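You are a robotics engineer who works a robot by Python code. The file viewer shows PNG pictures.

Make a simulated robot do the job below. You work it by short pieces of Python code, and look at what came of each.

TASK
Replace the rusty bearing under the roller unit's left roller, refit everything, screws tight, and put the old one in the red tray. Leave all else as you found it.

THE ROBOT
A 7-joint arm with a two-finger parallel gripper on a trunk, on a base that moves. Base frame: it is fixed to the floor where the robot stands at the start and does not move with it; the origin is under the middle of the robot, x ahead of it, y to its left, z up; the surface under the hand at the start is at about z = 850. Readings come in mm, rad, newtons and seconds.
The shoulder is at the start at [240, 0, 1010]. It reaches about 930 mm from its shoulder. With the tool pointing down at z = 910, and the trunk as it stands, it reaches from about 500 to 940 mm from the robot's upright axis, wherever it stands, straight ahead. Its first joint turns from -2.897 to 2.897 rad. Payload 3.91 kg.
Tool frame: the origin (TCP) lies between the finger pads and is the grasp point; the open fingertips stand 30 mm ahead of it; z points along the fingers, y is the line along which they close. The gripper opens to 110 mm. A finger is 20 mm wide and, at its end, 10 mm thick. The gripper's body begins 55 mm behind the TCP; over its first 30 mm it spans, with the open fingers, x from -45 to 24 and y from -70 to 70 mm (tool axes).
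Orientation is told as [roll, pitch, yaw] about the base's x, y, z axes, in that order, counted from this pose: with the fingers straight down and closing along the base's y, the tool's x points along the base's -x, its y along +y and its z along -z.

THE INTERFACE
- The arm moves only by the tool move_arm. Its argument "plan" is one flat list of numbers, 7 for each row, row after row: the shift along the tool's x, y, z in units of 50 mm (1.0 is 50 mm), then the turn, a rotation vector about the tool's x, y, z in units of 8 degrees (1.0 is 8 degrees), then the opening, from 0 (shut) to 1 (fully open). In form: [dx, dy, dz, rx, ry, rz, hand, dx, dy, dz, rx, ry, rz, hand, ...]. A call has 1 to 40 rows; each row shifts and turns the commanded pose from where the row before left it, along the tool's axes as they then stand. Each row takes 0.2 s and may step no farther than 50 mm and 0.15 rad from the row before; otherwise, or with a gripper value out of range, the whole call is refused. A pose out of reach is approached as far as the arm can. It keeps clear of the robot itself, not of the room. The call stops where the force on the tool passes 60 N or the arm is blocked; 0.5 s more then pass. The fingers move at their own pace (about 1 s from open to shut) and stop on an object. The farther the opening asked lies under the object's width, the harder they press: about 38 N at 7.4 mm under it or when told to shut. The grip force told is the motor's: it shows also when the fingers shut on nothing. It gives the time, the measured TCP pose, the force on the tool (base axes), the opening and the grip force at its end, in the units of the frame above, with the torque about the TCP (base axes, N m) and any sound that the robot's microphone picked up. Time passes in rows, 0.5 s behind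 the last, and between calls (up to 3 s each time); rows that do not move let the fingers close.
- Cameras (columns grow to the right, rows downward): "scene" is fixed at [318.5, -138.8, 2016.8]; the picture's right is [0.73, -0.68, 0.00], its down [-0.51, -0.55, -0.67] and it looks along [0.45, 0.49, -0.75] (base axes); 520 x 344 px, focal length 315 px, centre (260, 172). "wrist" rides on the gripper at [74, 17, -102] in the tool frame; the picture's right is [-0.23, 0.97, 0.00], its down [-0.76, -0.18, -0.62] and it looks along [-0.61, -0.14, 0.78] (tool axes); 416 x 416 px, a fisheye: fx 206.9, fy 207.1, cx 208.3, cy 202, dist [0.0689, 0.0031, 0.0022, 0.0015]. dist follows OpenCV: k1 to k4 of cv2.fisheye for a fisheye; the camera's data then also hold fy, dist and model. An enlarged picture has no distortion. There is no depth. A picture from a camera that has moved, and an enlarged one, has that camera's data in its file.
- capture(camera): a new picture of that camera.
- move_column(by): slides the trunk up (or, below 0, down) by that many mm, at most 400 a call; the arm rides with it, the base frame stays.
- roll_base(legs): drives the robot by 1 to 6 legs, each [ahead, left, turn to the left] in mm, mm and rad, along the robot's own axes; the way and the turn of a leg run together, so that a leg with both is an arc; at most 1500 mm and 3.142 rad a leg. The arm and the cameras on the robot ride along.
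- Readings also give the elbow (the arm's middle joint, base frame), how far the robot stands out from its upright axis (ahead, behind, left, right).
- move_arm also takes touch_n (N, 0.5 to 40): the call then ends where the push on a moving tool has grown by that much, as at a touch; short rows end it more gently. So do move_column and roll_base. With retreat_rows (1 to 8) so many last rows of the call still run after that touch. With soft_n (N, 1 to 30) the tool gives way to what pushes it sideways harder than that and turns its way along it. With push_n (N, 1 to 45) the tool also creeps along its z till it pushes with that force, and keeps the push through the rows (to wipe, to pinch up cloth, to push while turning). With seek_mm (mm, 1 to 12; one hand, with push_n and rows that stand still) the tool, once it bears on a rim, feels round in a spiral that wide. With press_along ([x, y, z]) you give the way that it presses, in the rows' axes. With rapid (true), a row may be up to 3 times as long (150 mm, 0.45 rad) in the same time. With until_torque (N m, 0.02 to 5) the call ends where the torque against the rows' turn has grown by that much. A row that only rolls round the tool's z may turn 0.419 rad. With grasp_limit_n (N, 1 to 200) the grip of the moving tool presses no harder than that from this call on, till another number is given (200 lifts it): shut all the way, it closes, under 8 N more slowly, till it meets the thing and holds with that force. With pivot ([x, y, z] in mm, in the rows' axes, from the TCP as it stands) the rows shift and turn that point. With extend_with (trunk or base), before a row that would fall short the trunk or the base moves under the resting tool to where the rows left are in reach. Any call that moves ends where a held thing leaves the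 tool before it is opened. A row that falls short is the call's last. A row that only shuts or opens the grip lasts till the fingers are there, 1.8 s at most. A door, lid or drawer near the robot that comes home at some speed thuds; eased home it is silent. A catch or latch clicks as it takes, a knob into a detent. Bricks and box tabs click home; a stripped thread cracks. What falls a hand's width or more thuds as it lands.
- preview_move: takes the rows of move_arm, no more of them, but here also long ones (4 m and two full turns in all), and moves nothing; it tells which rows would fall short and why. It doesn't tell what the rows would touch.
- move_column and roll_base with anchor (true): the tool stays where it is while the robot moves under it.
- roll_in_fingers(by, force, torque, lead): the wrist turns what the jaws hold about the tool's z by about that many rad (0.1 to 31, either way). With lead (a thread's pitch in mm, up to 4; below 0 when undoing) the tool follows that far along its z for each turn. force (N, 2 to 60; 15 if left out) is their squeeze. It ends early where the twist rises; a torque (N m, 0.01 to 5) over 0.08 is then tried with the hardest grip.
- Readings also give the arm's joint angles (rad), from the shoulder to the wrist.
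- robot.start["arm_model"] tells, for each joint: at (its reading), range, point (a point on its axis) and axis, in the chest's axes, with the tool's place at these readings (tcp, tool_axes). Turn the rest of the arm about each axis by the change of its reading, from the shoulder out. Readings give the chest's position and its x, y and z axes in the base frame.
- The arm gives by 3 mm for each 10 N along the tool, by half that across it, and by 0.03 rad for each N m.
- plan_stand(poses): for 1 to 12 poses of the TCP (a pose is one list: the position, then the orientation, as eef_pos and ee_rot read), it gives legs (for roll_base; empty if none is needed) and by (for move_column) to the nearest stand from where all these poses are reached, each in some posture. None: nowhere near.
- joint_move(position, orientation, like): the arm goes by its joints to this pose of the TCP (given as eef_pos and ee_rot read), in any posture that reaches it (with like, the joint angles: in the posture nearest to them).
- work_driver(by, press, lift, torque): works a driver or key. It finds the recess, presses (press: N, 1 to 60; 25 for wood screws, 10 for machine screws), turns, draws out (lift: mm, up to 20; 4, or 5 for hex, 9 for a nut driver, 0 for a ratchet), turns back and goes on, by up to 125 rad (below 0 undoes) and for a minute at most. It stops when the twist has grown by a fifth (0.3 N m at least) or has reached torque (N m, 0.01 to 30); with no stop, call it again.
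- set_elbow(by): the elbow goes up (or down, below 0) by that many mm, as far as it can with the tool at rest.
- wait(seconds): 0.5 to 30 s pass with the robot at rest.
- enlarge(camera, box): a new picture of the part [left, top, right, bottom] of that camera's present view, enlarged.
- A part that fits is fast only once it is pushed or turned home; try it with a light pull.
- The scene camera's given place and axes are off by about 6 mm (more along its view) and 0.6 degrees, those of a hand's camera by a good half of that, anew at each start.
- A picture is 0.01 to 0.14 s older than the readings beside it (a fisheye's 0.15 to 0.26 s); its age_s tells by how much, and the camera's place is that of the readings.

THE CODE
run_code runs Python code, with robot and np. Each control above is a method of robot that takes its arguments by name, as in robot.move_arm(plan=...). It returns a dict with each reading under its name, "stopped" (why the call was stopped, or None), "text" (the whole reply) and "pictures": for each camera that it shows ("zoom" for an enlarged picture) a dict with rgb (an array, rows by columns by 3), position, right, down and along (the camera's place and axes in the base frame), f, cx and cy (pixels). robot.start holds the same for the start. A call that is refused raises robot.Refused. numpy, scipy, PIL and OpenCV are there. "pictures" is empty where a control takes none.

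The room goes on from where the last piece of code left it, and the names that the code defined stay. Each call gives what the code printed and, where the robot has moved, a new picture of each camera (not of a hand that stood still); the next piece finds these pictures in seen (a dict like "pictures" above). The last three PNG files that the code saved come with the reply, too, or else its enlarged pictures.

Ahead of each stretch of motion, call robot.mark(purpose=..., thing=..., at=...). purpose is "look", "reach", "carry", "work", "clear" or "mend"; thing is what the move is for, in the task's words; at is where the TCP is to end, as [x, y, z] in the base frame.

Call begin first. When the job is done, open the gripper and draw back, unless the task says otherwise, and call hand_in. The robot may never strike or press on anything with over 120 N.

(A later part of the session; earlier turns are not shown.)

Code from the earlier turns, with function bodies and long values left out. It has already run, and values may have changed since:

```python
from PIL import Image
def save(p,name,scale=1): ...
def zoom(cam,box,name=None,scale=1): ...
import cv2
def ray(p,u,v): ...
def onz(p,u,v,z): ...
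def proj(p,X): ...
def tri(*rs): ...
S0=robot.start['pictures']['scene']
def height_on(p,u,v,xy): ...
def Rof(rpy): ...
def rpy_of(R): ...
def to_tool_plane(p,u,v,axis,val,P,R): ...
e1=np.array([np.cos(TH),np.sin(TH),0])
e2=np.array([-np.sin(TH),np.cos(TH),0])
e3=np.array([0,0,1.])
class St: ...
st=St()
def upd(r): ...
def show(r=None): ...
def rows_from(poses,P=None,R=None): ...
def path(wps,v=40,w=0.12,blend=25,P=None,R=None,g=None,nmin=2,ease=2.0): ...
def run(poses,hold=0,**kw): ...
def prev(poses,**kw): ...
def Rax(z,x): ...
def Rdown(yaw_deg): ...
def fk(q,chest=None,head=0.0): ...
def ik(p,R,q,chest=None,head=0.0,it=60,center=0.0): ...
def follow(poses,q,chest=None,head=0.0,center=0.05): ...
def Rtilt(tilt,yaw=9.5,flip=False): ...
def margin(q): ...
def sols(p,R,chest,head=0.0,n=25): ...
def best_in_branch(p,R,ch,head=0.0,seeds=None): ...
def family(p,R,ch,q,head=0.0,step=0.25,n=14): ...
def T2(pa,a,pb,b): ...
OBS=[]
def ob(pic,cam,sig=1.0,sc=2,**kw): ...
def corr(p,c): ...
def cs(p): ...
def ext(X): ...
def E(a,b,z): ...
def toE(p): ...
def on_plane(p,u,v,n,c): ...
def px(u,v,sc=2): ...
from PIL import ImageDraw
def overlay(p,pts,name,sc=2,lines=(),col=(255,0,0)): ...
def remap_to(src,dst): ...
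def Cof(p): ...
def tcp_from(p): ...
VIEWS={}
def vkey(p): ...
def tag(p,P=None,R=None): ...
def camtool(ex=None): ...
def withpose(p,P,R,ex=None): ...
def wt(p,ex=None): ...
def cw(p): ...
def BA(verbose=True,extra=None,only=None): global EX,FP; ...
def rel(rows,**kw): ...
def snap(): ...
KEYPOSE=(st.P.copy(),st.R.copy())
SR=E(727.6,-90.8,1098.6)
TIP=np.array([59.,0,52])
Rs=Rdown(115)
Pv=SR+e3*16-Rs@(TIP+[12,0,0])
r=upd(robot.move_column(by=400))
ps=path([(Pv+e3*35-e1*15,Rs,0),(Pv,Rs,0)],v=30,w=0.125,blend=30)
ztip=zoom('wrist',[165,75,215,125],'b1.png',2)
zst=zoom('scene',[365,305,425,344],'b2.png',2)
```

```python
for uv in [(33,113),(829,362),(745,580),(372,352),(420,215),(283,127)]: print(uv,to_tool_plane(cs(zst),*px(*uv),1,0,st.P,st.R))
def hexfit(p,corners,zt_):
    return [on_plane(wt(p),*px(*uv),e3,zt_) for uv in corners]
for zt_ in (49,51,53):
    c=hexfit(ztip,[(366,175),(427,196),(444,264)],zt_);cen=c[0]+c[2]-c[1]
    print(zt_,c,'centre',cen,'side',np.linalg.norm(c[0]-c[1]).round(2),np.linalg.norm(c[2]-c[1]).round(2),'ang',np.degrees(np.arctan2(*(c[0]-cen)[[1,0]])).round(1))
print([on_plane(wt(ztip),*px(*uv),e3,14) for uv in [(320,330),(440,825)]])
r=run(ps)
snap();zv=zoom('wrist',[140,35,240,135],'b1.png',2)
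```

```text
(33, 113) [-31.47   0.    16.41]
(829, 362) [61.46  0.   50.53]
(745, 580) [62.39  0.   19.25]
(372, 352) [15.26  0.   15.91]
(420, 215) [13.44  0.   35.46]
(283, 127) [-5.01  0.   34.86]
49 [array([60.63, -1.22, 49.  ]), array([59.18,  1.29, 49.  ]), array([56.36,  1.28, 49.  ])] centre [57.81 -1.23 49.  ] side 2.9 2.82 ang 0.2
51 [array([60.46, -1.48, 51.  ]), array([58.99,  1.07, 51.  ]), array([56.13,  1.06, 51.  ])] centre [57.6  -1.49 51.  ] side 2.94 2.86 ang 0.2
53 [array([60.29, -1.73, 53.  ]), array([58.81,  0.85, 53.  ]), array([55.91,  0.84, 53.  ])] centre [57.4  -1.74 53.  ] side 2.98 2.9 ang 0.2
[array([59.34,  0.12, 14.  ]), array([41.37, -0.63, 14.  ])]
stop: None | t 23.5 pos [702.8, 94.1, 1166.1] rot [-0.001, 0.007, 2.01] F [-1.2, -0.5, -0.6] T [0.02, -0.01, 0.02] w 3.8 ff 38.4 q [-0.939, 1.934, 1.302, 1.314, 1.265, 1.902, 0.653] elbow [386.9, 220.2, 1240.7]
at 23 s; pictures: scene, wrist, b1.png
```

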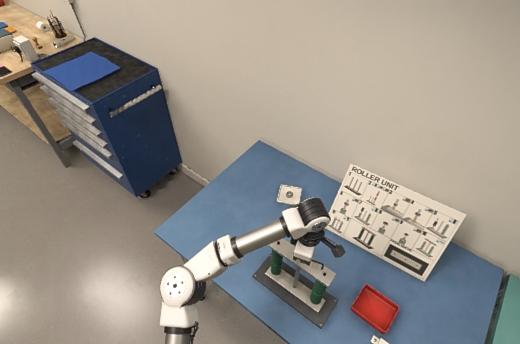

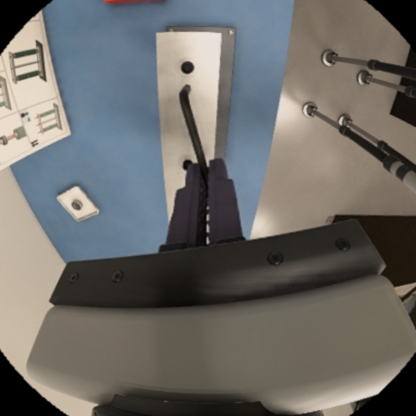

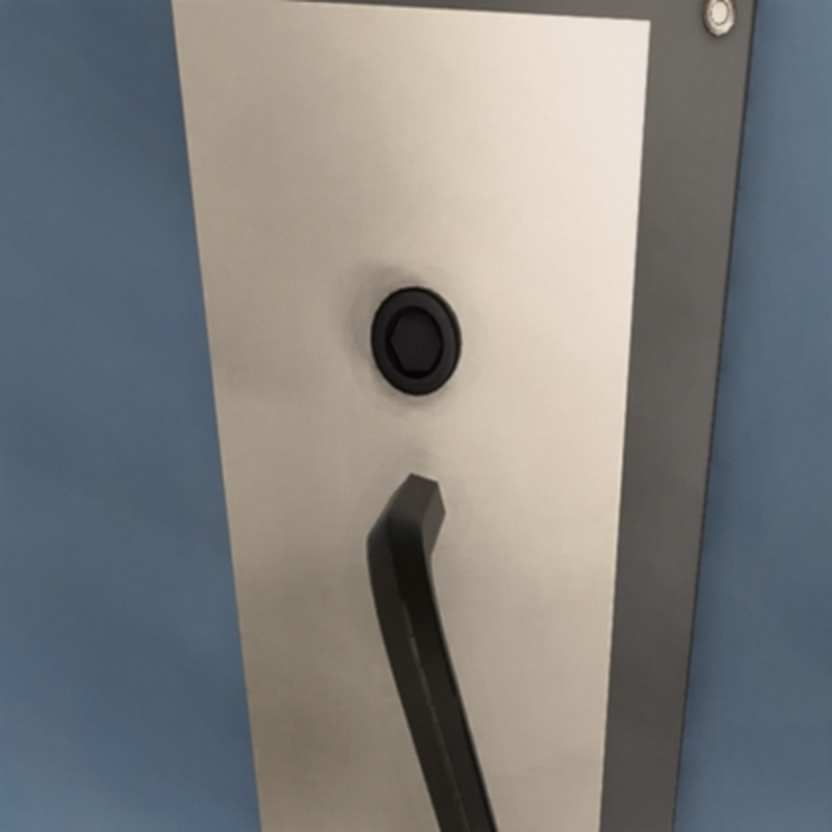

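```python
def projN(p,XX):
    D=XX-p['position'];a,b,c=D@p['right'],D@p['down'],D@p['along']
    if p.get('dist') is not None:
        r=np.hypot(a,b)+1e-9;th=np.arctan2(r,c);k=p['dist'];td=th*(1+k[0]*th**2+k[1]*th**4+k[2]*th**6+k[3]*th**8)
        return p['cx']+p['f']*td*a/r,p['cy']+p['fy']*td*b/r
    return p['cx']+p['f']*a/c,p['cy']+p['f']*b/c
def rectify(p,O,ax,ay,half,n=800,gamma=1.0,gain=1.0,grid=0,name=None,draw=None):
    """ax -> picture right, ay -> picture up"""
    s=np.linspace(-half,half,n);A,B=np.meshgrid(s,-s)
    u,v=projN(p,np.array(O)+A[...,None]*np.array(ax)+B[...,None]*np.array(ay))
    im=cv2.remap(p['rgb'].astype(np.float32),u.astype(np.float32),v.astype(np.float32),cv2.INTER_CUBIC)
    out=Image.fromarray((np.clip(gain*np.clip(im,0,255)/255,0,1)**gamma*255).astype(np.uint8));d=ImageDraw.Draw(out)
    f=lambda a,b:((a+half)/(2*half)*(n-1),(half-b)/(2*half)*(n-1))
    if grid:
        for a in np.arange(-(half//grid)*grid,half+1e-6,grid):
            for b in np.arange(-(half//grid)*grid,half+1e-6,grid):
                x,y=f(a,b);c=(255,0,0) if (abs(a)<1e-6 or abs(b)<1e-6) else (255,255,0);d.ellipse([x-1,y-1,x+1,y+1],fill=c)
    for L in (draw or []): d.line([f(*q) for q in L],fill=(0,255,255),width=1)
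    if name: out.save(name)
    return out,im
def circ(c,r,n=60,a0=0): return [(c[0]+r*np.cos(a0+2*np.pi*k/n),c[1]+r*np.sin(a0+2*np.pi*k/n)) for k in range(n+1)]
def zoom_at(Xw,size=50,cam='wrist'):
    base=cw(st.W) if cam=='wrist' else cs(S0)
    u,v=proj(base,Xw);W_,H_=(416,416) if cam=='wrist' else (520,344)
    hw=size/2;hh=size/2 if cam=='wrist' else size/3
    u=np.clip(u,hw,W_-hw);v=np.clip(v,hh,H_-hh)
    return zoom(cam,[int(round(u-hw)),int(round(v-hh)),int(round(u+hw)),int(round(v+hh))])
zsr=zoom_at(SR+[0,0,0],50)
ob(zv,'w',scR=(415,340),tFRt=(171,0),tNRt=(650,20),pNR=(720,14),sig=1.5)
OBS[:]=[o for o in OBS if not(o[1] is zv and o[0]=='tFRt')]
X=BA(extra=ext,only=['scR','scM','tNRt','tFRt','pNR'])
_=rectify(cw(zsr),X['scR'],e1,e2,8,gain=4,gamma=0.8,grid=1,name='b1.png')
```

```text
w [-0.29  0.48  1.83] [ 0.08 -0.24  0.03] s [-4.06  2.36  3.24] [-0.01 -0.07 -0.06] finger [ 9.61 28.87  0.87] rms 0.44960691572543754
finger res [ 0.1   0.13  0.41  0.17 -0.32 -0.14 -0.1   0.4   0.19  0.03  0.17  0.18 -0.37  0.24 -0.05 -0.43 -0.1  -0.74]
dv [[-0.1, 0.1, -0.1], [0.3, -0.2, 0.3], [0.1, -0.3, -0.1], [0.4, -0.5, 0.7], [-0.2, 0.4, -0.6], [-0.3, 0.6, -0.0]]
pNR [691.82 -33.71 859.59] E [ 676.77 -147.43  859.59] [0.1, 0.9, 0.5]
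scM [ 718.49  114.32 1098.57] E [ 727.51   -5.84 1098.57] [0.6, 0.2]
scR [ 732.92   30.37 1098.62] E [ 727.88  -91.02 1098.62] [0.1, 0.5, 0.0]
tFRt [ 760.85    7.61 1092.63] E [ 751.67 -118.07 1092.63] [0.3, 0.1, 1.2]
tNRt [ 713.66    0.02 1092.71] E [ 703.87 -117.77 1092.71] [0.4, 0.3, 0.6, 0.6]
at 23 s; pictures: b1.png
```

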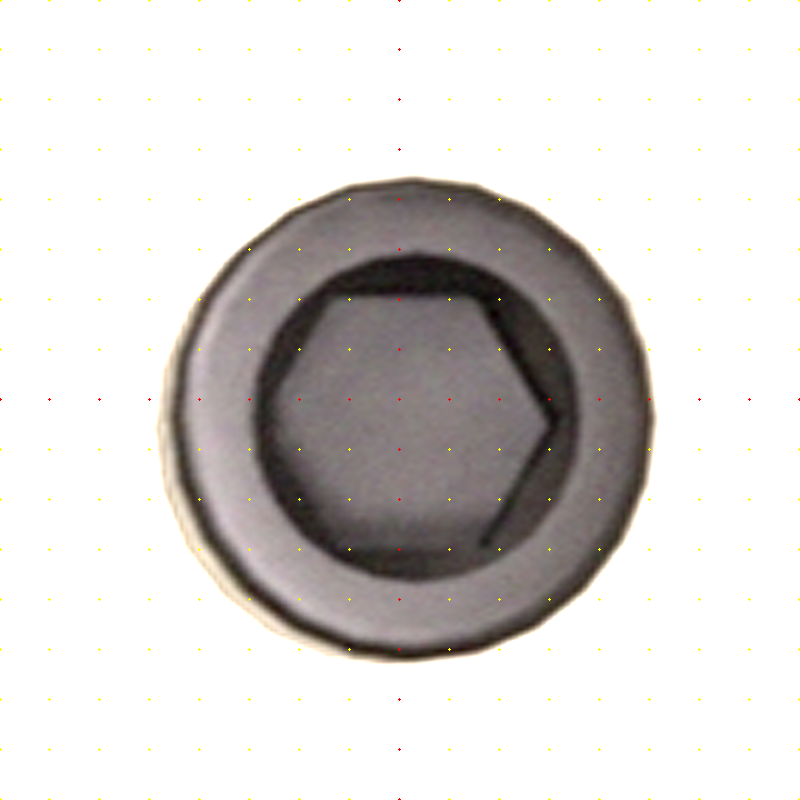

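```python
TIP=np.array([57.6,-1.5,51.])
scr=X['scR']+e1*0.3-e2*0.37
print('screw in tool',st.R.T@(scr-st.P),'pose',st.P,rpy_of(st.R))
Rs=Rdown(129.3)
ps=path([(scr+e3*9-Rs@TIP,Rs,0),(scr+e3*3-Rs@TIP,Rs,0)],v=9,w=0.08,blend=3)
r=run(ps)
snap();ztp=zoom('wrist',[165,68,215,118])
def tipview(p,name='b1.png',gain=3,h=None):
    zt_=TIP[2] if h is None else h
    return rectify(wt(p),[TIP[0],TIP[1],zt_],[0,1,0],[1,0,0],10,gain=gain,gamma=0.8,grid=1,name=name,draw=[circ((0,0),2.887,6,np.pi/2)])
_=tipview(ztp);print('screw in tool',st.R.T@(scr-st.P),'pose',st.P,np.degrees(rpy_of(st.R)))
```

```text
screw in tool [70.35  0.44 68.73] pose [ 703.58   94.27 1166.93] [-0.    0.01  2.01]
stop: None | t 25.2 pos [696.0, 73.3, 1150.4] rot [0.0, -0.002, 2.25] F [-0.5, 0.1, -0.3] T [0.02, 0.03, -0.02] w 3.8 ff 38.0 q [-0.948, 1.937, 1.326, 1.396, 1.239, 1.862, 0.349] elbow [386.0, 225.2, 1240.7]
screw in tool [58.38 -2.53 52.35] pose [ 694.72   73.79 1151.12] [  0.    -0.15 128.9 ]
at 25 s; pictures: scene, wrist, b1.png
```

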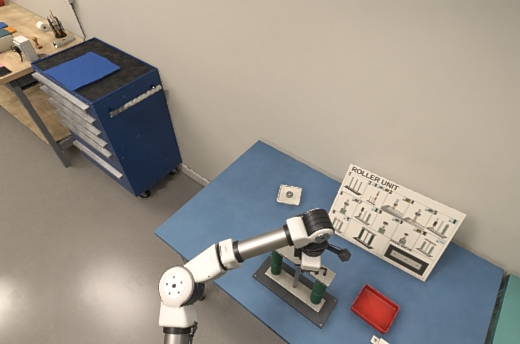

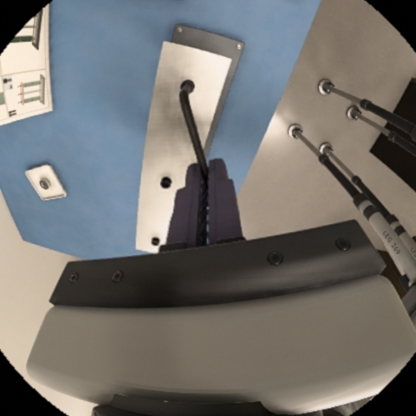

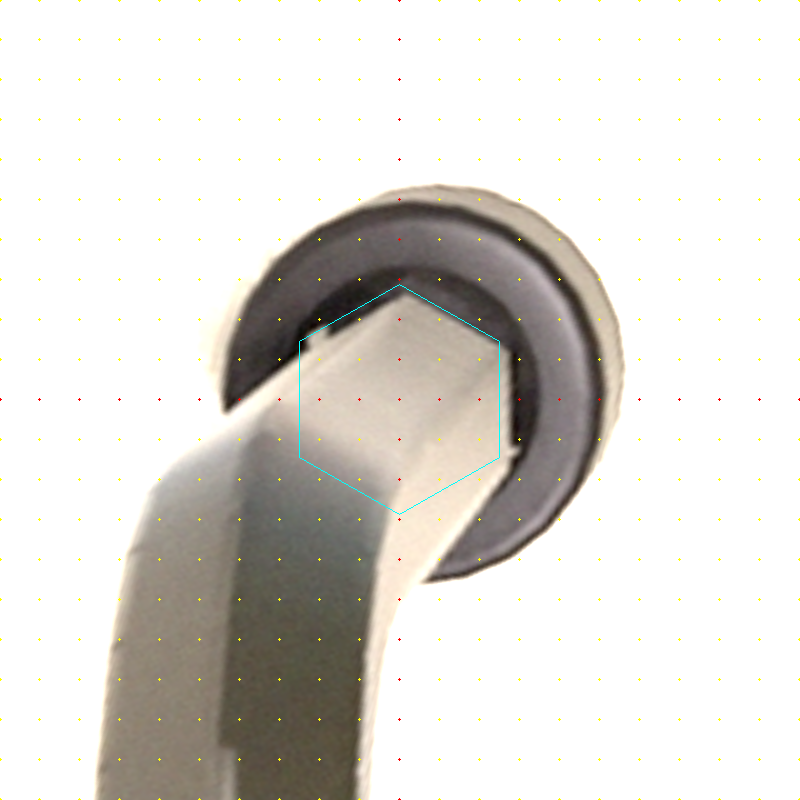

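```python
robot.mark(purpose='work',thing='right screw: set the key in and loosen it',at=[float(x) for x in st.P-e3*5])
Pb=st.P.copy()
r=rel([(0,0,1,0,0,0,0)]*7,touch_n=3)
snap();ztp=zoom('wrist',[165,68,215,118]);_=tipview(ztp,gain=2);print(r['text']);print(st.P-Pb,'screw in tool',st.R.T@(scr-st.P))
zz=zoom_at(scr+e3*20,60,'scene');save(zz,'b2.png',2)
```

```text
stop: None | t 26.9 pos [695.5, 74.2, 1145.9] rot [-0.001, 0.0, 2.25] F [0.3, 1.2, 1.7] T [-0.04, -0.05, 0.02] w 3.7 ff 38.4 q [-0.951, 1.93, 1.33, 1.408, 1.244, 1.854, 0.344] elbow [383.6, 222.6, 1240.2]
t: 26.9
eef_pos: [695.5, 74.2, 1145.9]
ee_rot: [-0.001, 0.0, 2.25]
force: [0.3, 1.2, 1.7]
wrist_torque: [-0.04, -0.05, 0.02]
width: 3.7
finger_force: 38.4
joint angles: [-0.951, 1.93, 1.33, 1.408, 1.244, 1.854, 0.344]
elbow: [383.6, 222.6, 1240.2]
joints allow a turn about the tool's z of: [2.618, -3.316]
trunk travel left (down, up): [-620.0, 62.0]
robot x, y, heading: [-75.8, -25.9, -0.002]
stands out: [830.0, 340.0, 340.0, 340.0]
chest position: [63.1, -28.0, 1105.3]
chest axes: [[1.0, 0.0, 0.0001], [0.0, 1.0, 0.0], [-0.0001, 0.0, 1.0]]
[ 0.69  0.8  -5.08] screw in tool [58.52 -1.4  47.32]
at 27 s; pictures: scene, wrist, b1.png, b2.png
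```

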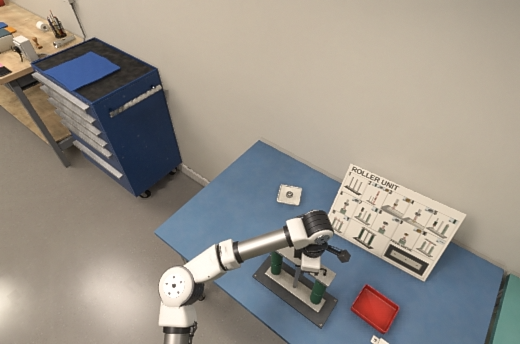

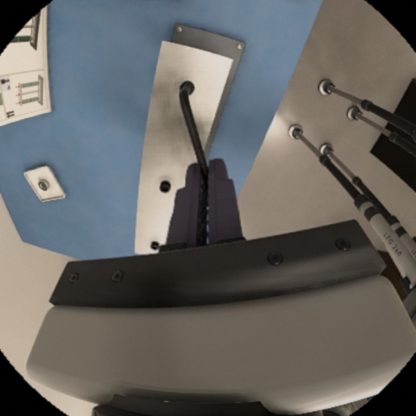

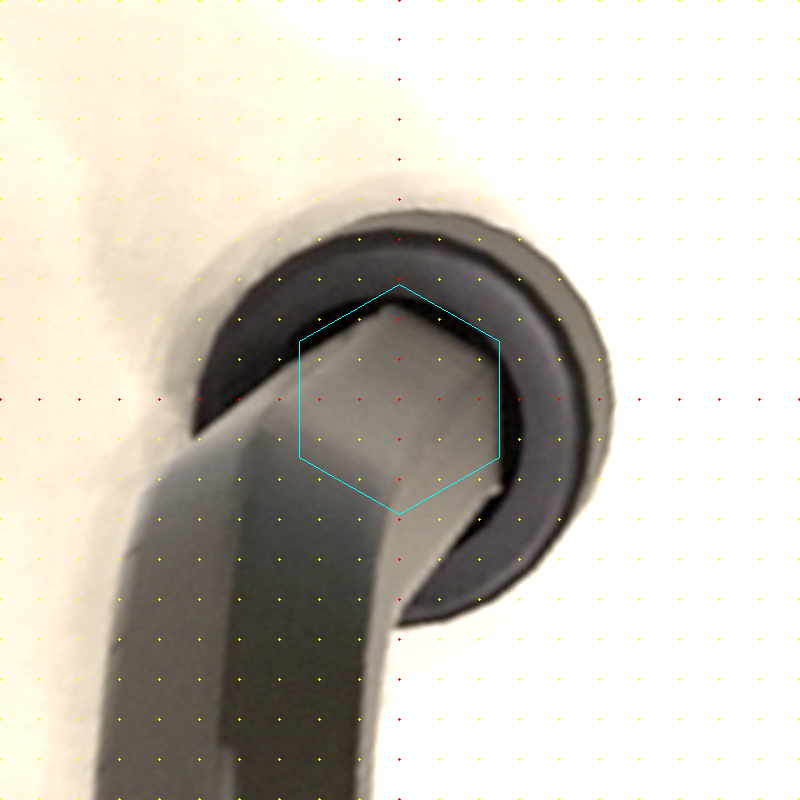

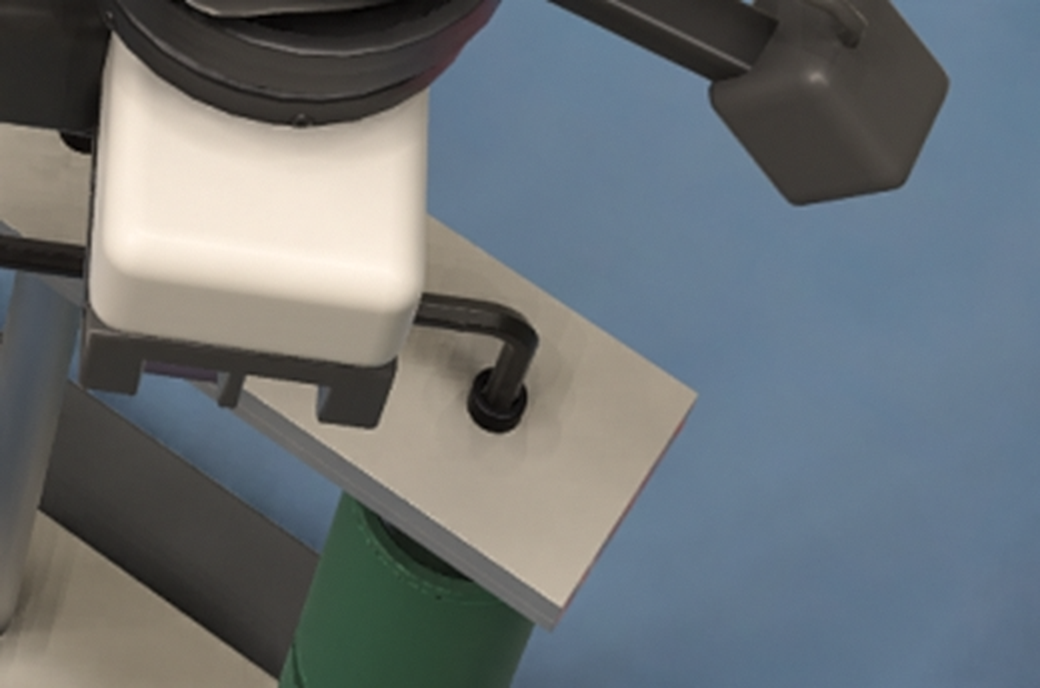

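```python
PIV=[57.7,-1.3,49.0]
def screw_torque(r=None):
    r=r or st.r;F=np.array(r.get('mean force',r['force']));T=np.array(r['wrist_torque'])
    arm=st.R@np.array(PIV)/1000
    return T[2]-np.cross(arm,F)[2]
def turn(deg,n,hold=0,**kw):
    r=rel([(0,0,0,0,0,-deg/n,0)]*n+[(0,0,0,0,0,0,0)]*hold,pivot=PIV,**kw)
    print('   yaw %.1f  Tscrew %.2f  Ftool'%(np.degrees(r['ee_rot'][2]),screw_torque(r)),st.R.T@np.array(r['force']),'Ttool',st.R.T@np.array(r['wrist_torque']))
    return r
for k in range(4):
    r=turn(2.5,2)
    if r['stopped'] or abs(screw_torque())>1.2: break
snap();ztp=zoom('wrist',[165,68,215,118]);_=tipview(ztp,gain=2)
```

```text
stop: None | t 27.8 pos [693.7, 71.9, 1145.1] rot [0.006, 0.002, 2.302] F [-0.4, 1.7, -0.4] T [0.03, -0.02, 0.08] w 3.7 ff 37.6 q [-0.956, 1.932, 1.33, 1.415, 1.232, 1.848, 0.288] elbow [383.8, 224.4, 1242.0]
   yaw 131.9  Tscrew 0.03  Ftool [-1.53 -0.84  0.39] Ttool [ 0.04 -0.01 -0.08]
stop: None | t 28.5 pos [689.3, 70.7, 1144.1] rot [-0.002, 0.003, 2.342] F [0.6, 1.4, 1.8] T [-0.07, -0.1, 0.06] w 3.7 ff 38.3 q [-0.963, 1.936, 1.332, 1.433, 1.23, 1.84, 0.239] elbow [381.2, 224.5, 1241.3]
   yaw 134.2  Tscrew -0.02  Ftool [-0.58 -1.41 -1.8 ] Ttool [ 0.02  0.12 -0.06]
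stop: None | t 29.3 pos [689.2, 68.8, 1145.1] rot [0.004, -0.001, 2.389] F [0.3, 1.5, 0.6] T [0.07, -0.09, 0.07] w 3.7 ff 38.6 q [-0.963, 1.941, 1.333, 1.435, 1.22, 1.84, 0.188] elbow [383.0, 223.2, 1241.8]
   yaw 136.9  Tscrew -0.01  Ftool [-0.81 -1.3  -0.6 ] Ttool [ 0.11  0.02 -0.07]
stop: None | t 30.0 pos [688.1, 67.9, 1145.4] rot [0.001, -0.002, 2.429] F [-0.1, -0.4, -0.3] T [0.0, -0.03, -0.02] w 3.8 ff 38.0 q [-0.967, 1.944, 1.335, 1.445, 1.216, 1.834, 0.143] elbow [382.1, 222.1, 1241.5]
   yaw 139.2  Tscrew 0.00  Ftool [0.19 0.37 0.3 ] Ttool [0.02 0.02 0.02]
at 30 s; pictures: scene, wrist, b1.png
```

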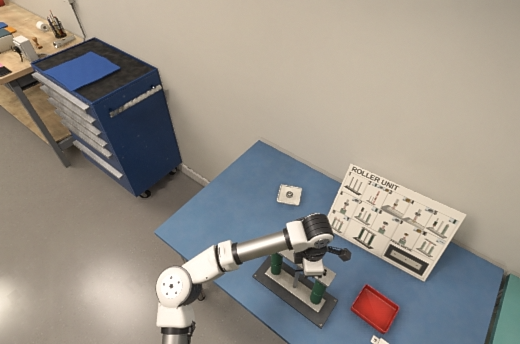

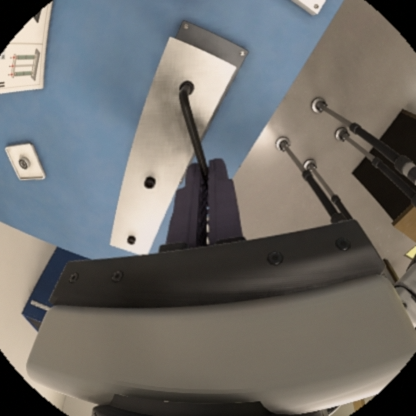

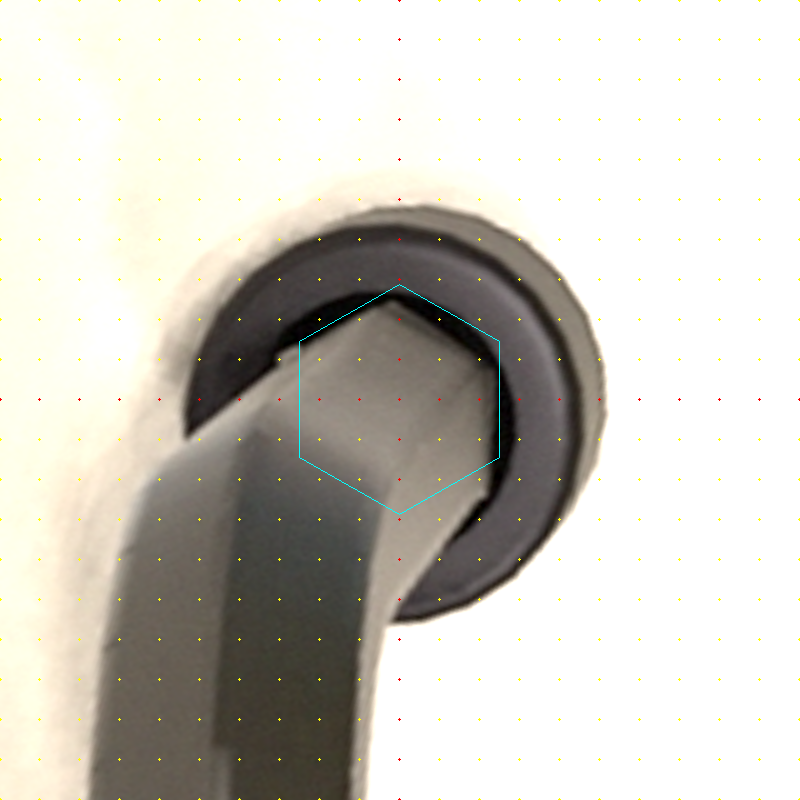

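```python
def turn(deg,n,hold=0,dz=0,**kw):
    r=rel([(0,0,dz/n,0,0,-deg/n,0)]*n+[(0,0,0,0,0,0,0)]*hold,pivot=PIV,**kw)
    print('   yaw %.1f  Tscrew %.2f  Ftool'%(np.degrees(r['ee_rot'][2]),screw_torque(r)),st.R.T@np.array(r['force']),'Ttool',st.R.T@np.array(r['wrist_torque']),[k+':'+str(r[k]) for k in r if 'sound' in k or 'heard' in k])
    return r
for k in range(4):
    r=turn(3.5,2,dz=0.8 if k==0 else 0)
    if r['stopped'] or abs(screw_torque())>0.8: break
snap();ztp=zoom('wrist',[165,68,215,118]);_=tipview(ztp,gain=2)
```

```text
stop: None | t 30.6 pos [684.9, 64.1, 1144.6] rot [-0.004, 0.0, 2.489] F [-3.1, 1.7, 2.5] T [0.0, -0.06, -0.01] w 3.8 ff 37.8 q [-0.97, 1.951, 1.339, 1.457, 1.21, 1.826, 0.073] elbow [380.6, 225.9, 1246.4]
   yaw 142.6  Tscrew 0.02  Ftool [-3.5   0.52 -2.5 ] Ttool [0.04 0.05 0.01] []
stop: None | t 31.3 pos [684.7, 62.2, 1144.9] rot [0.004, 0.002, 2.55] F [-2.0, 1.4, 2.3] T [0.04, -0.07, 0.05] w 3.7 ff 37.8 q [-0.972, 1.955, 1.342, 1.464, 1.197, 1.82, 0.007] elbow [378.9, 225.5, 1245.8]
   yaw 146.1  Tscrew 0.04  Ftool [-2.44 -0.04 -2.31] Ttool [ 0.07  0.04 -0.05] []
stop: None | t 32.1 pos [681.4, 58.2, 1144.1] rot [0.0, 0.003, 2.615] F [0.1, 1.6, 2.5] T [0.04, -0.12, 0.1] w 3.7 ff 38.6 q [-0.977, 1.963, 1.344, 1.482, 1.189, 1.81, -0.068] elbow [375.7, 225.7, 1250.1]
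   yaw 149.8  Tscrew 0.02  Ftool [-0.71 -1.43 -2.5 ] Ttool [ 0.1   0.08 -0.1 ] []
stop: None | t 32.8 pos [679.9, 53.8, 1145.4] rot [0.002, 0.001, 2.674] F [-0.7, 0.8, 2.9] T [0.03, -0.07, 0.04] w 3.8 ff 38.7 q [-0.976, 1.969, 1.349, 1.484, 1.178, 1.808, -0.134] elbow [374.5, 223.4, 1254.1]
   yaw 153.2  Tscrew 0.02  Ftool [-0.98 -0.39 -2.9 ] Ttool [ 0.06  0.05 -0.04] []
at 33 s; pictures: scene, wrist, b1.png
```

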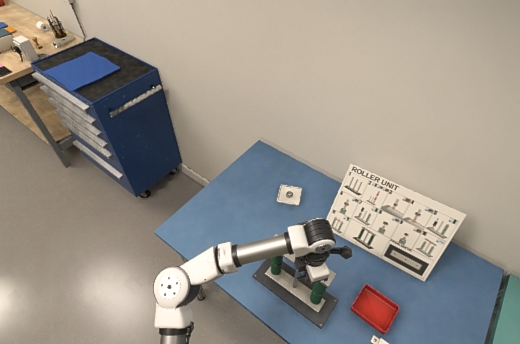

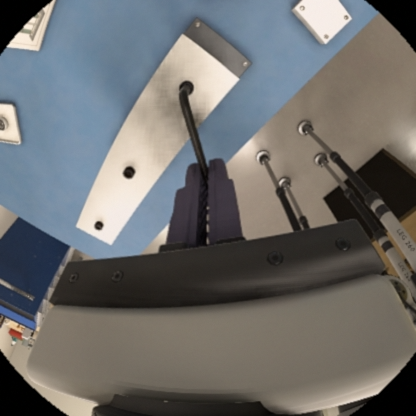

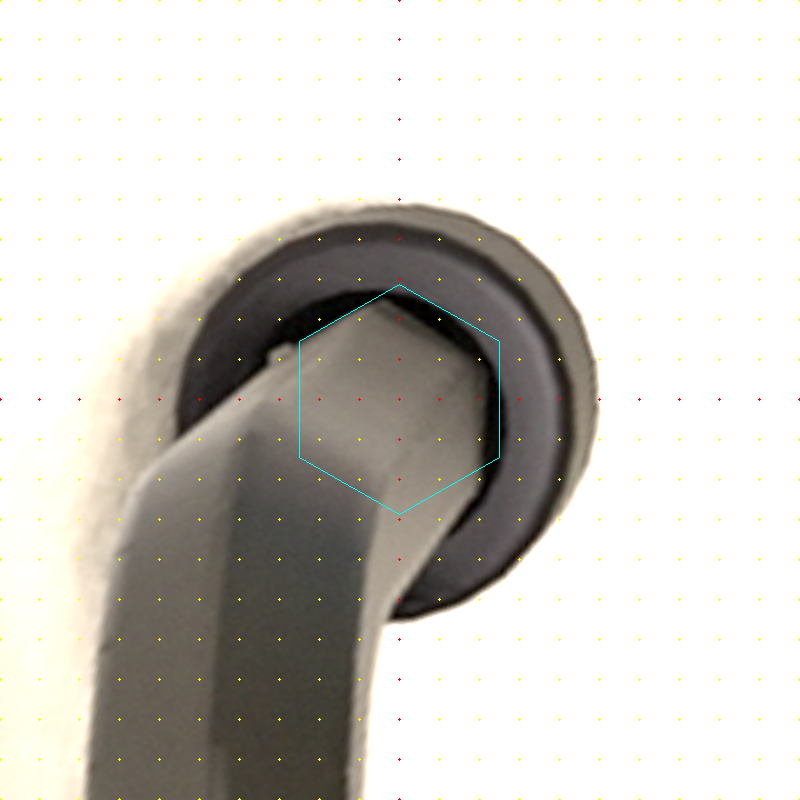

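```python
zq=zoom('wrist',[172,74,202,104])
a=zq['rgb'].astype(float);Image.fromarray((np.clip(a*4/255,0,1)**0.8*255).astype(np.uint8)).resize((1000,1000),Image.BICUBIC).save('b1.png')
_=rectify(wt(zq),[TIP[0]-0.7,TIP[1]-0.5,47],[0,1,0],[1,0,0],6,gain=6,gamma=1.0,name='b2.png')
zz=zoom_at(scr+e3*10,45,'scene');a=zz['rgb'].astype(float);Image.fromarray((np.clip(a*2.5/255,0,1)**0.8*255).astype(np.uint8)).resize((1300,860),Image.BICUBIC).save('b3.png')
print(zq['f'])
```

```text
1551.9
at 33 s; pictures: b1.png, b2.png, b3.png
```

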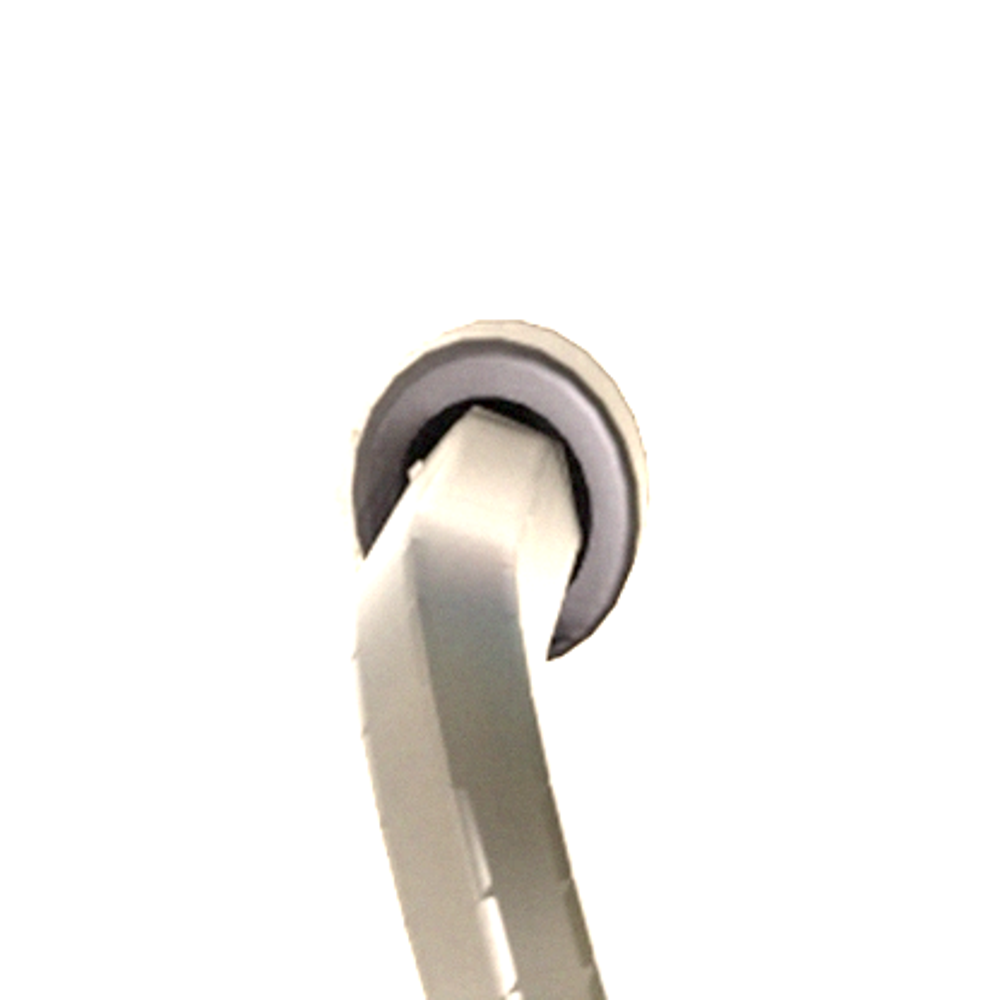

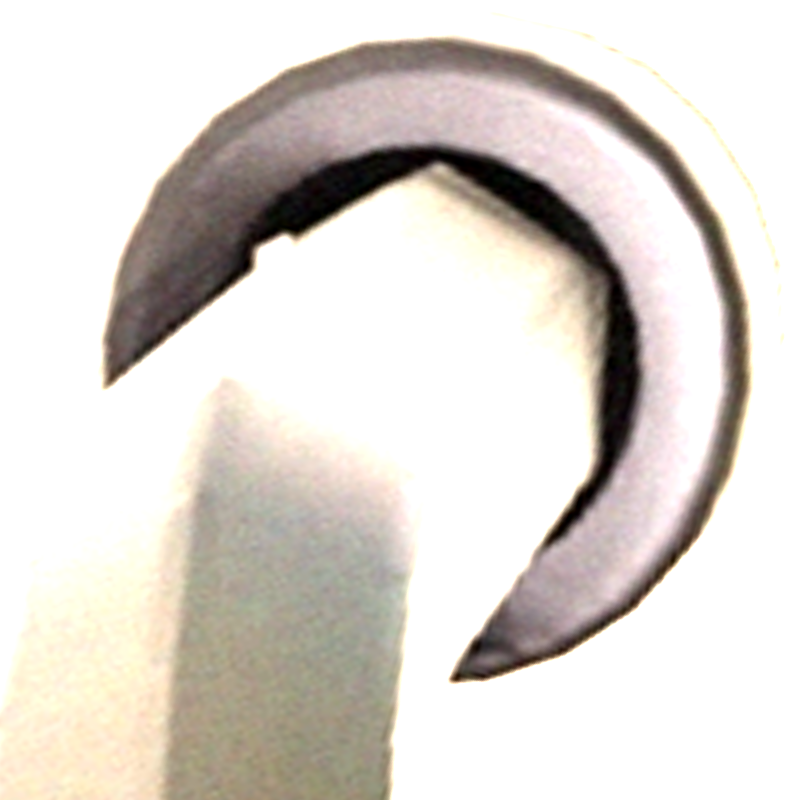

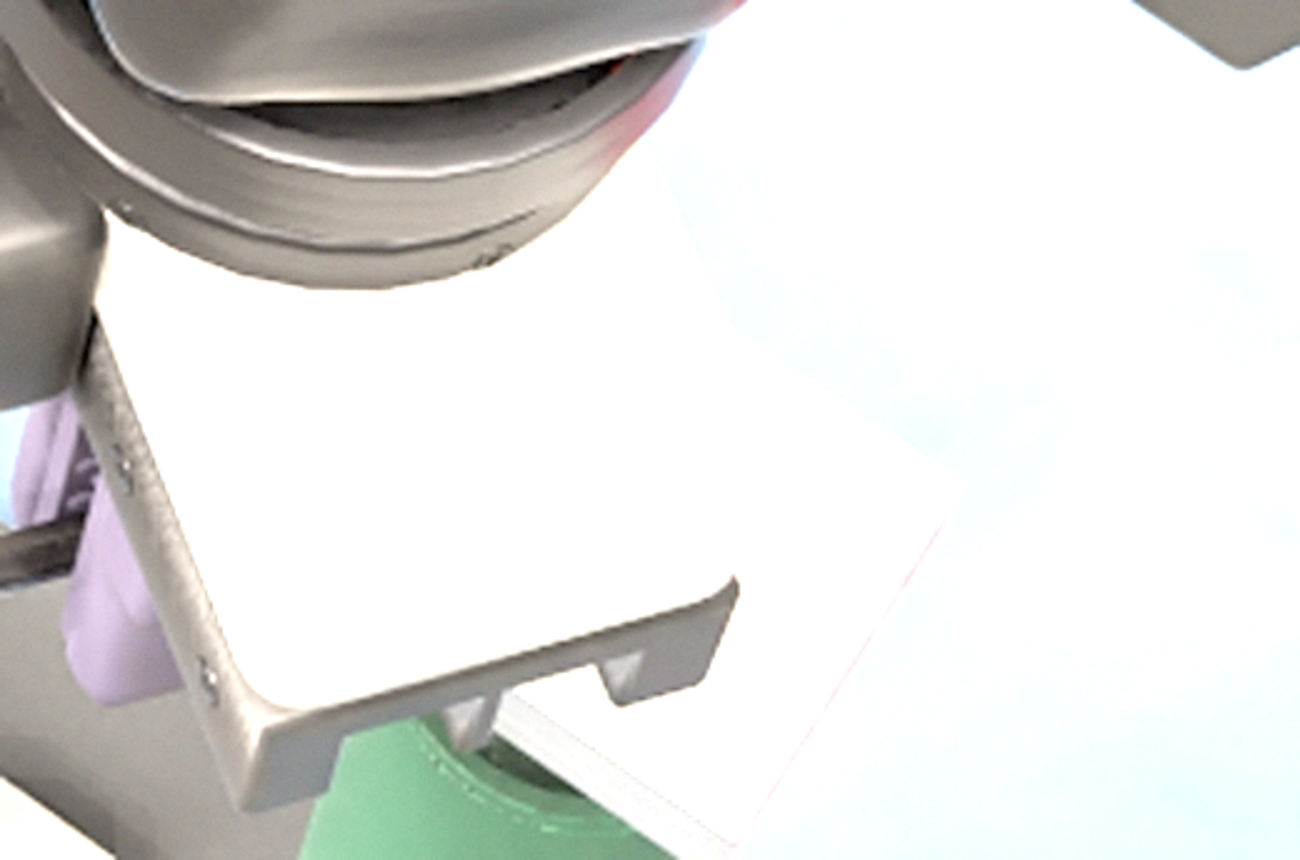

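```python
def head_outline(p,C,angs,r0=4.3,r1=5.8):
    rs=np.linspace(r0,r1,151);out=[]
    for a in angs:
        pts=C+rs[:,None]*(np.cos(a)*e1+np.sin(a)*e2);u,v=projN(p,pts)
        g=cv2.remap(p['rgb'].astype(np.float32).mean(2),u[None].astype(np.float32),v[None].astype(np.float32),cv2.INTER_CUBIC)[0]
        k=np.argmax(g>60);out.append(rs[k] if k>0 else np.nan)
    return np.array(out)
def facet(p,C,a0,a1):
    an=np.radians(np.arange(a0,a1,0.5));r=head_outline(p,C,an);ok=~np.isnan(r);an=an[ok];r=r[ok]
    B=np.column_stack([np.ones_like(an)]+[f(k*an) for k in (1,2,3) for f in (np.cos,np.sin)]);res=r-B@np.linalg.lstsq(B,r,rcond=None)[0]
    for N in (16,18,20,24,28,32):
        c=(res*np.exp(1j*N*an)).mean()*2;print(N,'amp %.3f'%abs(c),'vertex at %.1f'%((np.degrees(np.angle(c))/N)%(360/N)),end=' | ')
    print()
facet(cw(zsr),scr,0,360)
Cn=st.P+st.R@np.array([TIP[0]-0.7+0.5,TIP[1]-0.5+0.35,47])
facet(cw(zq),Cn,-140+24,70+24)
_=rectify(cw(zq),Cn,e1,e2,6,gain=3,gamma=1.0,name='b2.png')
```

```text
16 amp 0.001 vertex at 9.4 | 18 amp 0.002 vertex at 3.2 | 20 amp 0.001 vertex at 13.0 | 24 amp 0.012 vertex at 0.3 | 28 amp 0.005 vertex at 3.2 | 32 amp 0.001 vertex at 7.2 | 
16 amp 0.028 vertex at 11.5 | 18 amp 0.016 vertex at 14.0 | 20 amp 0.024 vertex at 1.5 | 24 amp 0.014 vertex at 0.3 | 28 amp 0.017 vertex at 11.2 | 32 amp 0.035 vertex at 5.2 |
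at 33 s; pictures: b2.png
```

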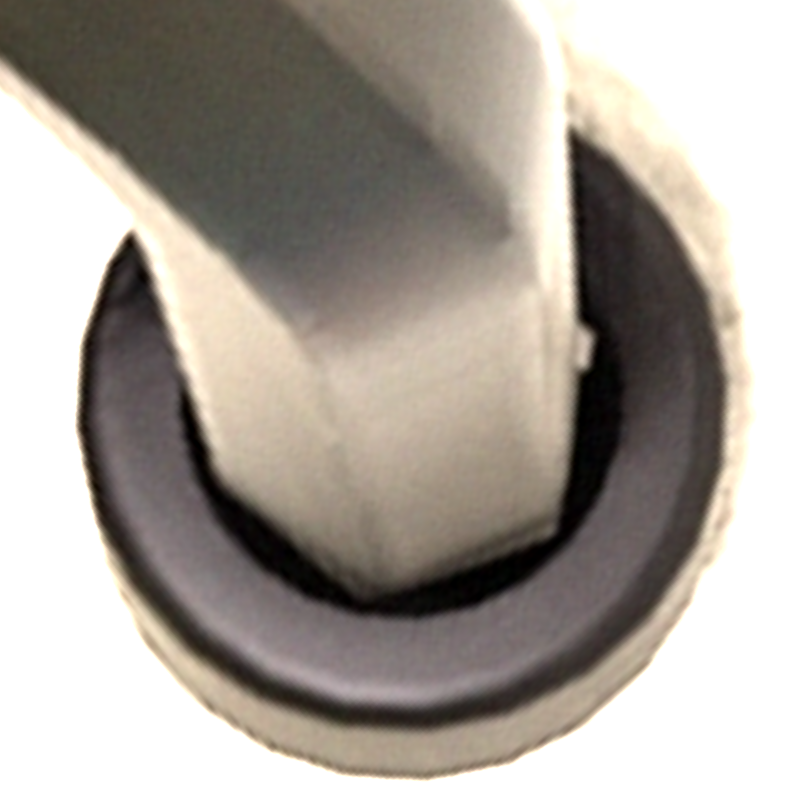

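```python
for k in range(4):
    r=turn(7,2,dz=1.0 if k==0 else 0)
    if r['stopped'] or abs(screw_torque())>0.6: break
snap();zq2=zoom('wrist',[172,74,202,104])
Cn=st.P+st.R@np.array([TIP[0]-0.2,TIP[1]-0.15,46.5])
_=rectify(cw(zq2),Cn,e1,e2,7,gain=3,gamma=1.0,name='b2.png')
```

```text
stop: None | t 33.6 pos [677.7, 48.9, 1144.1] rot [0.0, -0.003, 2.8] F [-1.1, 1.8, 3.6] T [-0.01, -0.19, 0.1] w 3.8 ff 38.0 q [-0.976, 1.984, 1.361, 1.499, 1.161, 1.792, -0.272] elbow [373.6, 222.3, 1258.2]
   yaw 160.4  Tscrew 0.02  Ftool [-1.65 -1.33 -3.6 ] Ttool [ 0.05  0.18 -0.1 ] []
stop: None | t 34.6 pos [675.3, 41.7, 1144.0] rot [0.003, 0.002, 2.919] F [0.5, 0.2, 3.7] T [-0.03, -0.22, 0.04] w 3.8 ff 37.6 q [-0.977, 1.998, 1.368, 1.515, 1.145, 1.775, -0.401] elbow [372.4, 221.8, 1261.2]
   yaw 167.2  Tscrew 0.02  Ftool [ 0.45 -0.29 -3.7 ] Ttool [ 0.02  0.22 -0.04] []
stop: None | t 35.5 pos [674.9, 35.7, 1144.4] rot [-0.001, 0.003, 3.041] F [0.2, 0.5, 3.3] T [0.01, -0.21, 0.07] w 3.7 ff 37.9 q [-0.97, 2.016, 1.382, 1.522, 1.127, 1.761, -0.536] elbow [374.1, 219.3, 1264.7]
   yaw 174.2  Tscrew 0.04  Ftool [ 0.16 -0.52 -3.3 ] Ttool [ 0.03  0.21 -0.07] []
stop: None | t 36.2 pos [673.7, 27.3, 1144.6] rot [-0.001, 0.001, -3.118] F [0.4, 1.2, 2.2] T [0.04, -0.16, 0.01] w 3.8 ff 37.8 q [-0.963, 2.033, 1.396, 1.529, 1.112, 1.744, -0.668] elbow [373.1, 215.0, 1268.6]
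   yaw -178.6  Tscrew -0.06  Ftool [ 0.43 -1.19 -2.2 ] Ttool [ 0.04  0.16 -0.01] []
at 36 s; pictures: scene, wrist, b2.png
```

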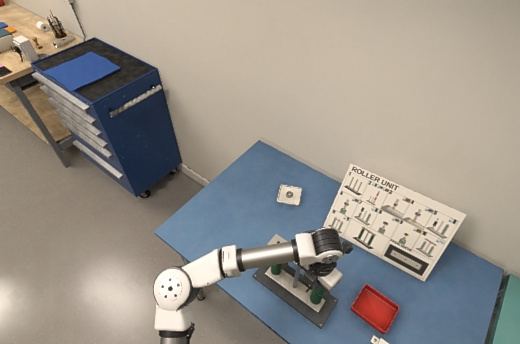

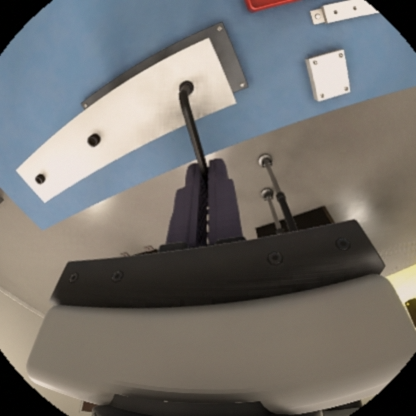

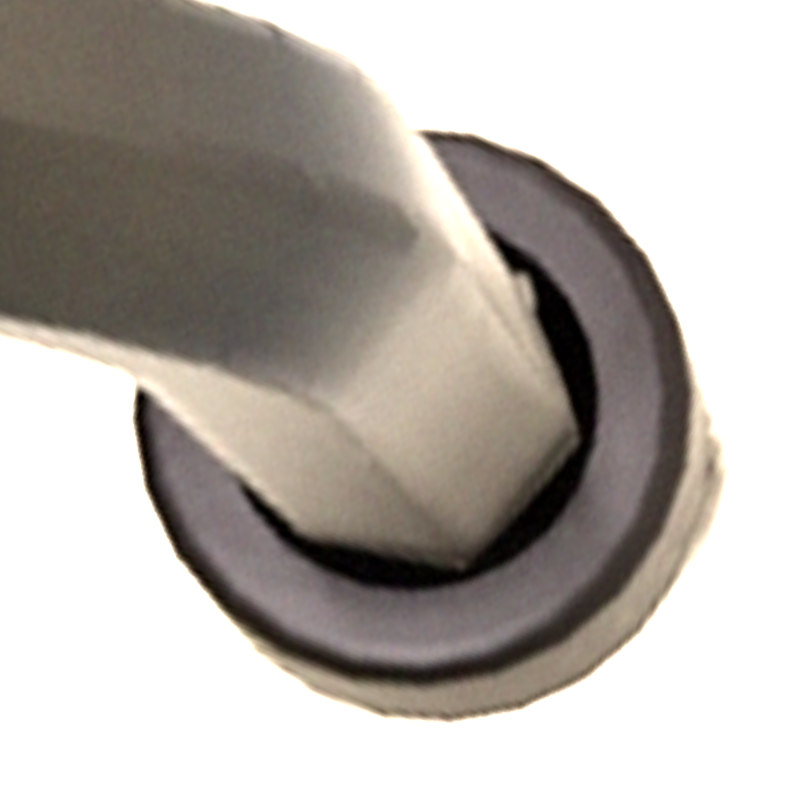

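```python
r=turn(38,6,until_torque=0.8)
snap()
Pn=st.P.copy();Rn=st.R.copy()
robot.mark(purpose='carry',thing='hex key to the middle screw',at=[float(x) for x in Pn+e3*14+e2*18])
ps=path([(Pn+e3*10,Rn,0),(Pn+e3*16+e2*14,Rn,0)],v=8,blend=4)
r=run(ps);snap()
zq3=zoom_at(scr,40)
_=rectify(cw(zq3),scr,e1,e2,8,gain=4,gamma=0.8,grid=1,name='b1.png')
zq4=zoom_at(X['scM'],40)
_=rectify(cw(zq4),X['scM'],e1,e2,8,gain=4,gamma=0.8,grid=1,name='b2.png')
```

```text
stop: None | t 37.7 pos [688.3, -7.6, 1145.0] rot [-0.002, 0.0, -2.455] F [-0.7, -0.1, 2.6] T [0.13, -0.1, 0.06] w 3.8 ff 38.4 q [-0.86, 2.016, 1.401, 1.477, 1.134, 1.766, -1.384] elbow [399.5, 194.2, 1264.8]
   yaw -140.7  Tscrew 0.04  Ftool [-0.6  -0.37 -2.6 ] Ttool [ 0.04  0.16 -0.06] []
stop: None | t 39.2 pos [685.3, 6.9, 1158.9] rot [-0.001, -0.004, -2.462] F [-0.3, 0.2, 0.0] T [-0.02, 0.01, -0.02] w 3.8 ff 37.5 q [-0.881, 2.03, 1.382, 1.45, 1.122, 1.794, -1.344] elbow [393.4, 196.9, 1271.3]
at 39 s; pictures: scene, wrist, b1.png, b2.png
```

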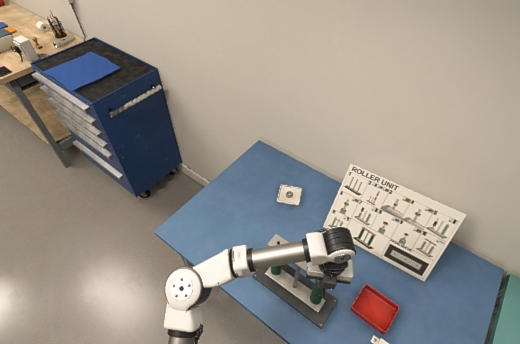

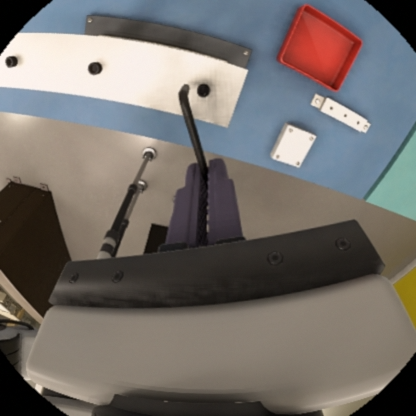

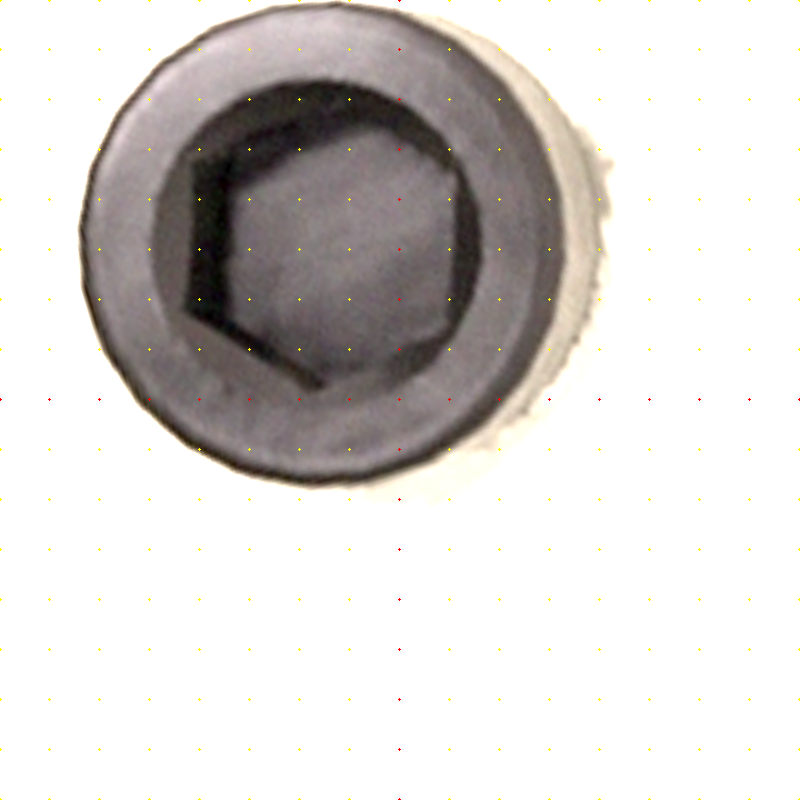

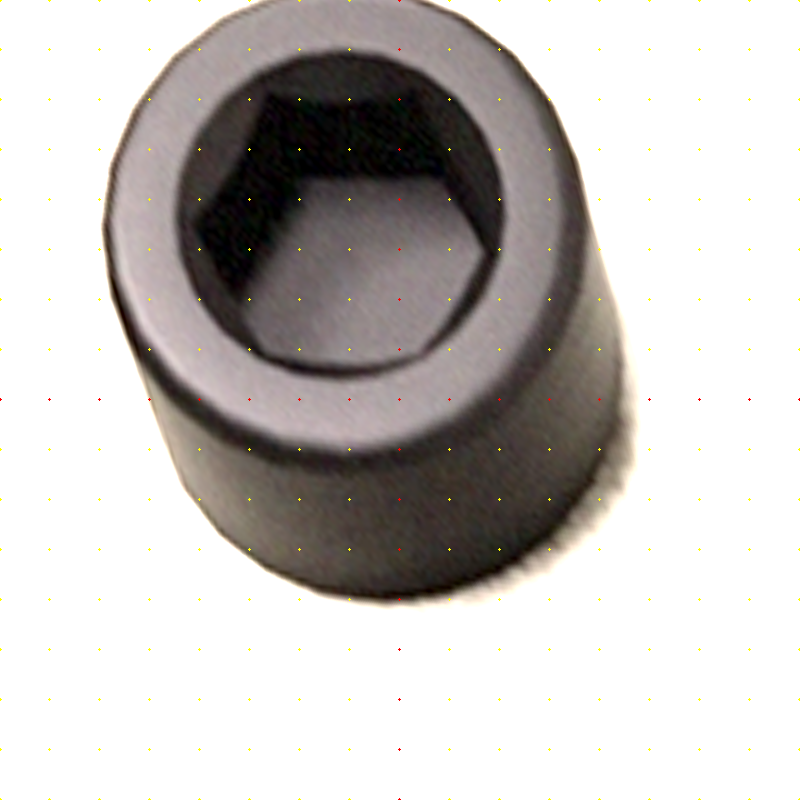

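```python
print(VIEWS[vkey(zq3)][0],tcp_from(zq3)[0],st.r['eef_pos'],rpy_of(tcp_from(zq3)[1])*1000,st.r['ee_rot'])
print(seen['wrist']['position'],zq3['position'],zq4['position'])
snap()
zq5=zoom_at(scr,40);print(zq5['position'],zq5['age_s'],tcp_from(zq5)[0])
_=rectify(cw(zq5),scr,e1,e2,8,gain=4,gamma=0.8,grid=1,name='b1.png')
ztp=zoom('wrist',[165,68,215,118]);_=tipview(ztp,gain=1,name='b2.png')
```

```text
[ 686.27    7.3  1159.46] [ 687.24    7.7  1160.03] [685.3, 6.9, 1158.9] [    1.1     -4.71 -2460.63] [-0.001, -0.004, -2.462]
[ 755.3   40.9 1260.6] [ 755.3   40.9 1260.6] [ 755.3   40.9 1260.6]
[ 755.3   40.9 1260.6] 0.25 [ 687.24    7.7  1160.03]
at 39 s; pictures: b1.png, b2.png
```

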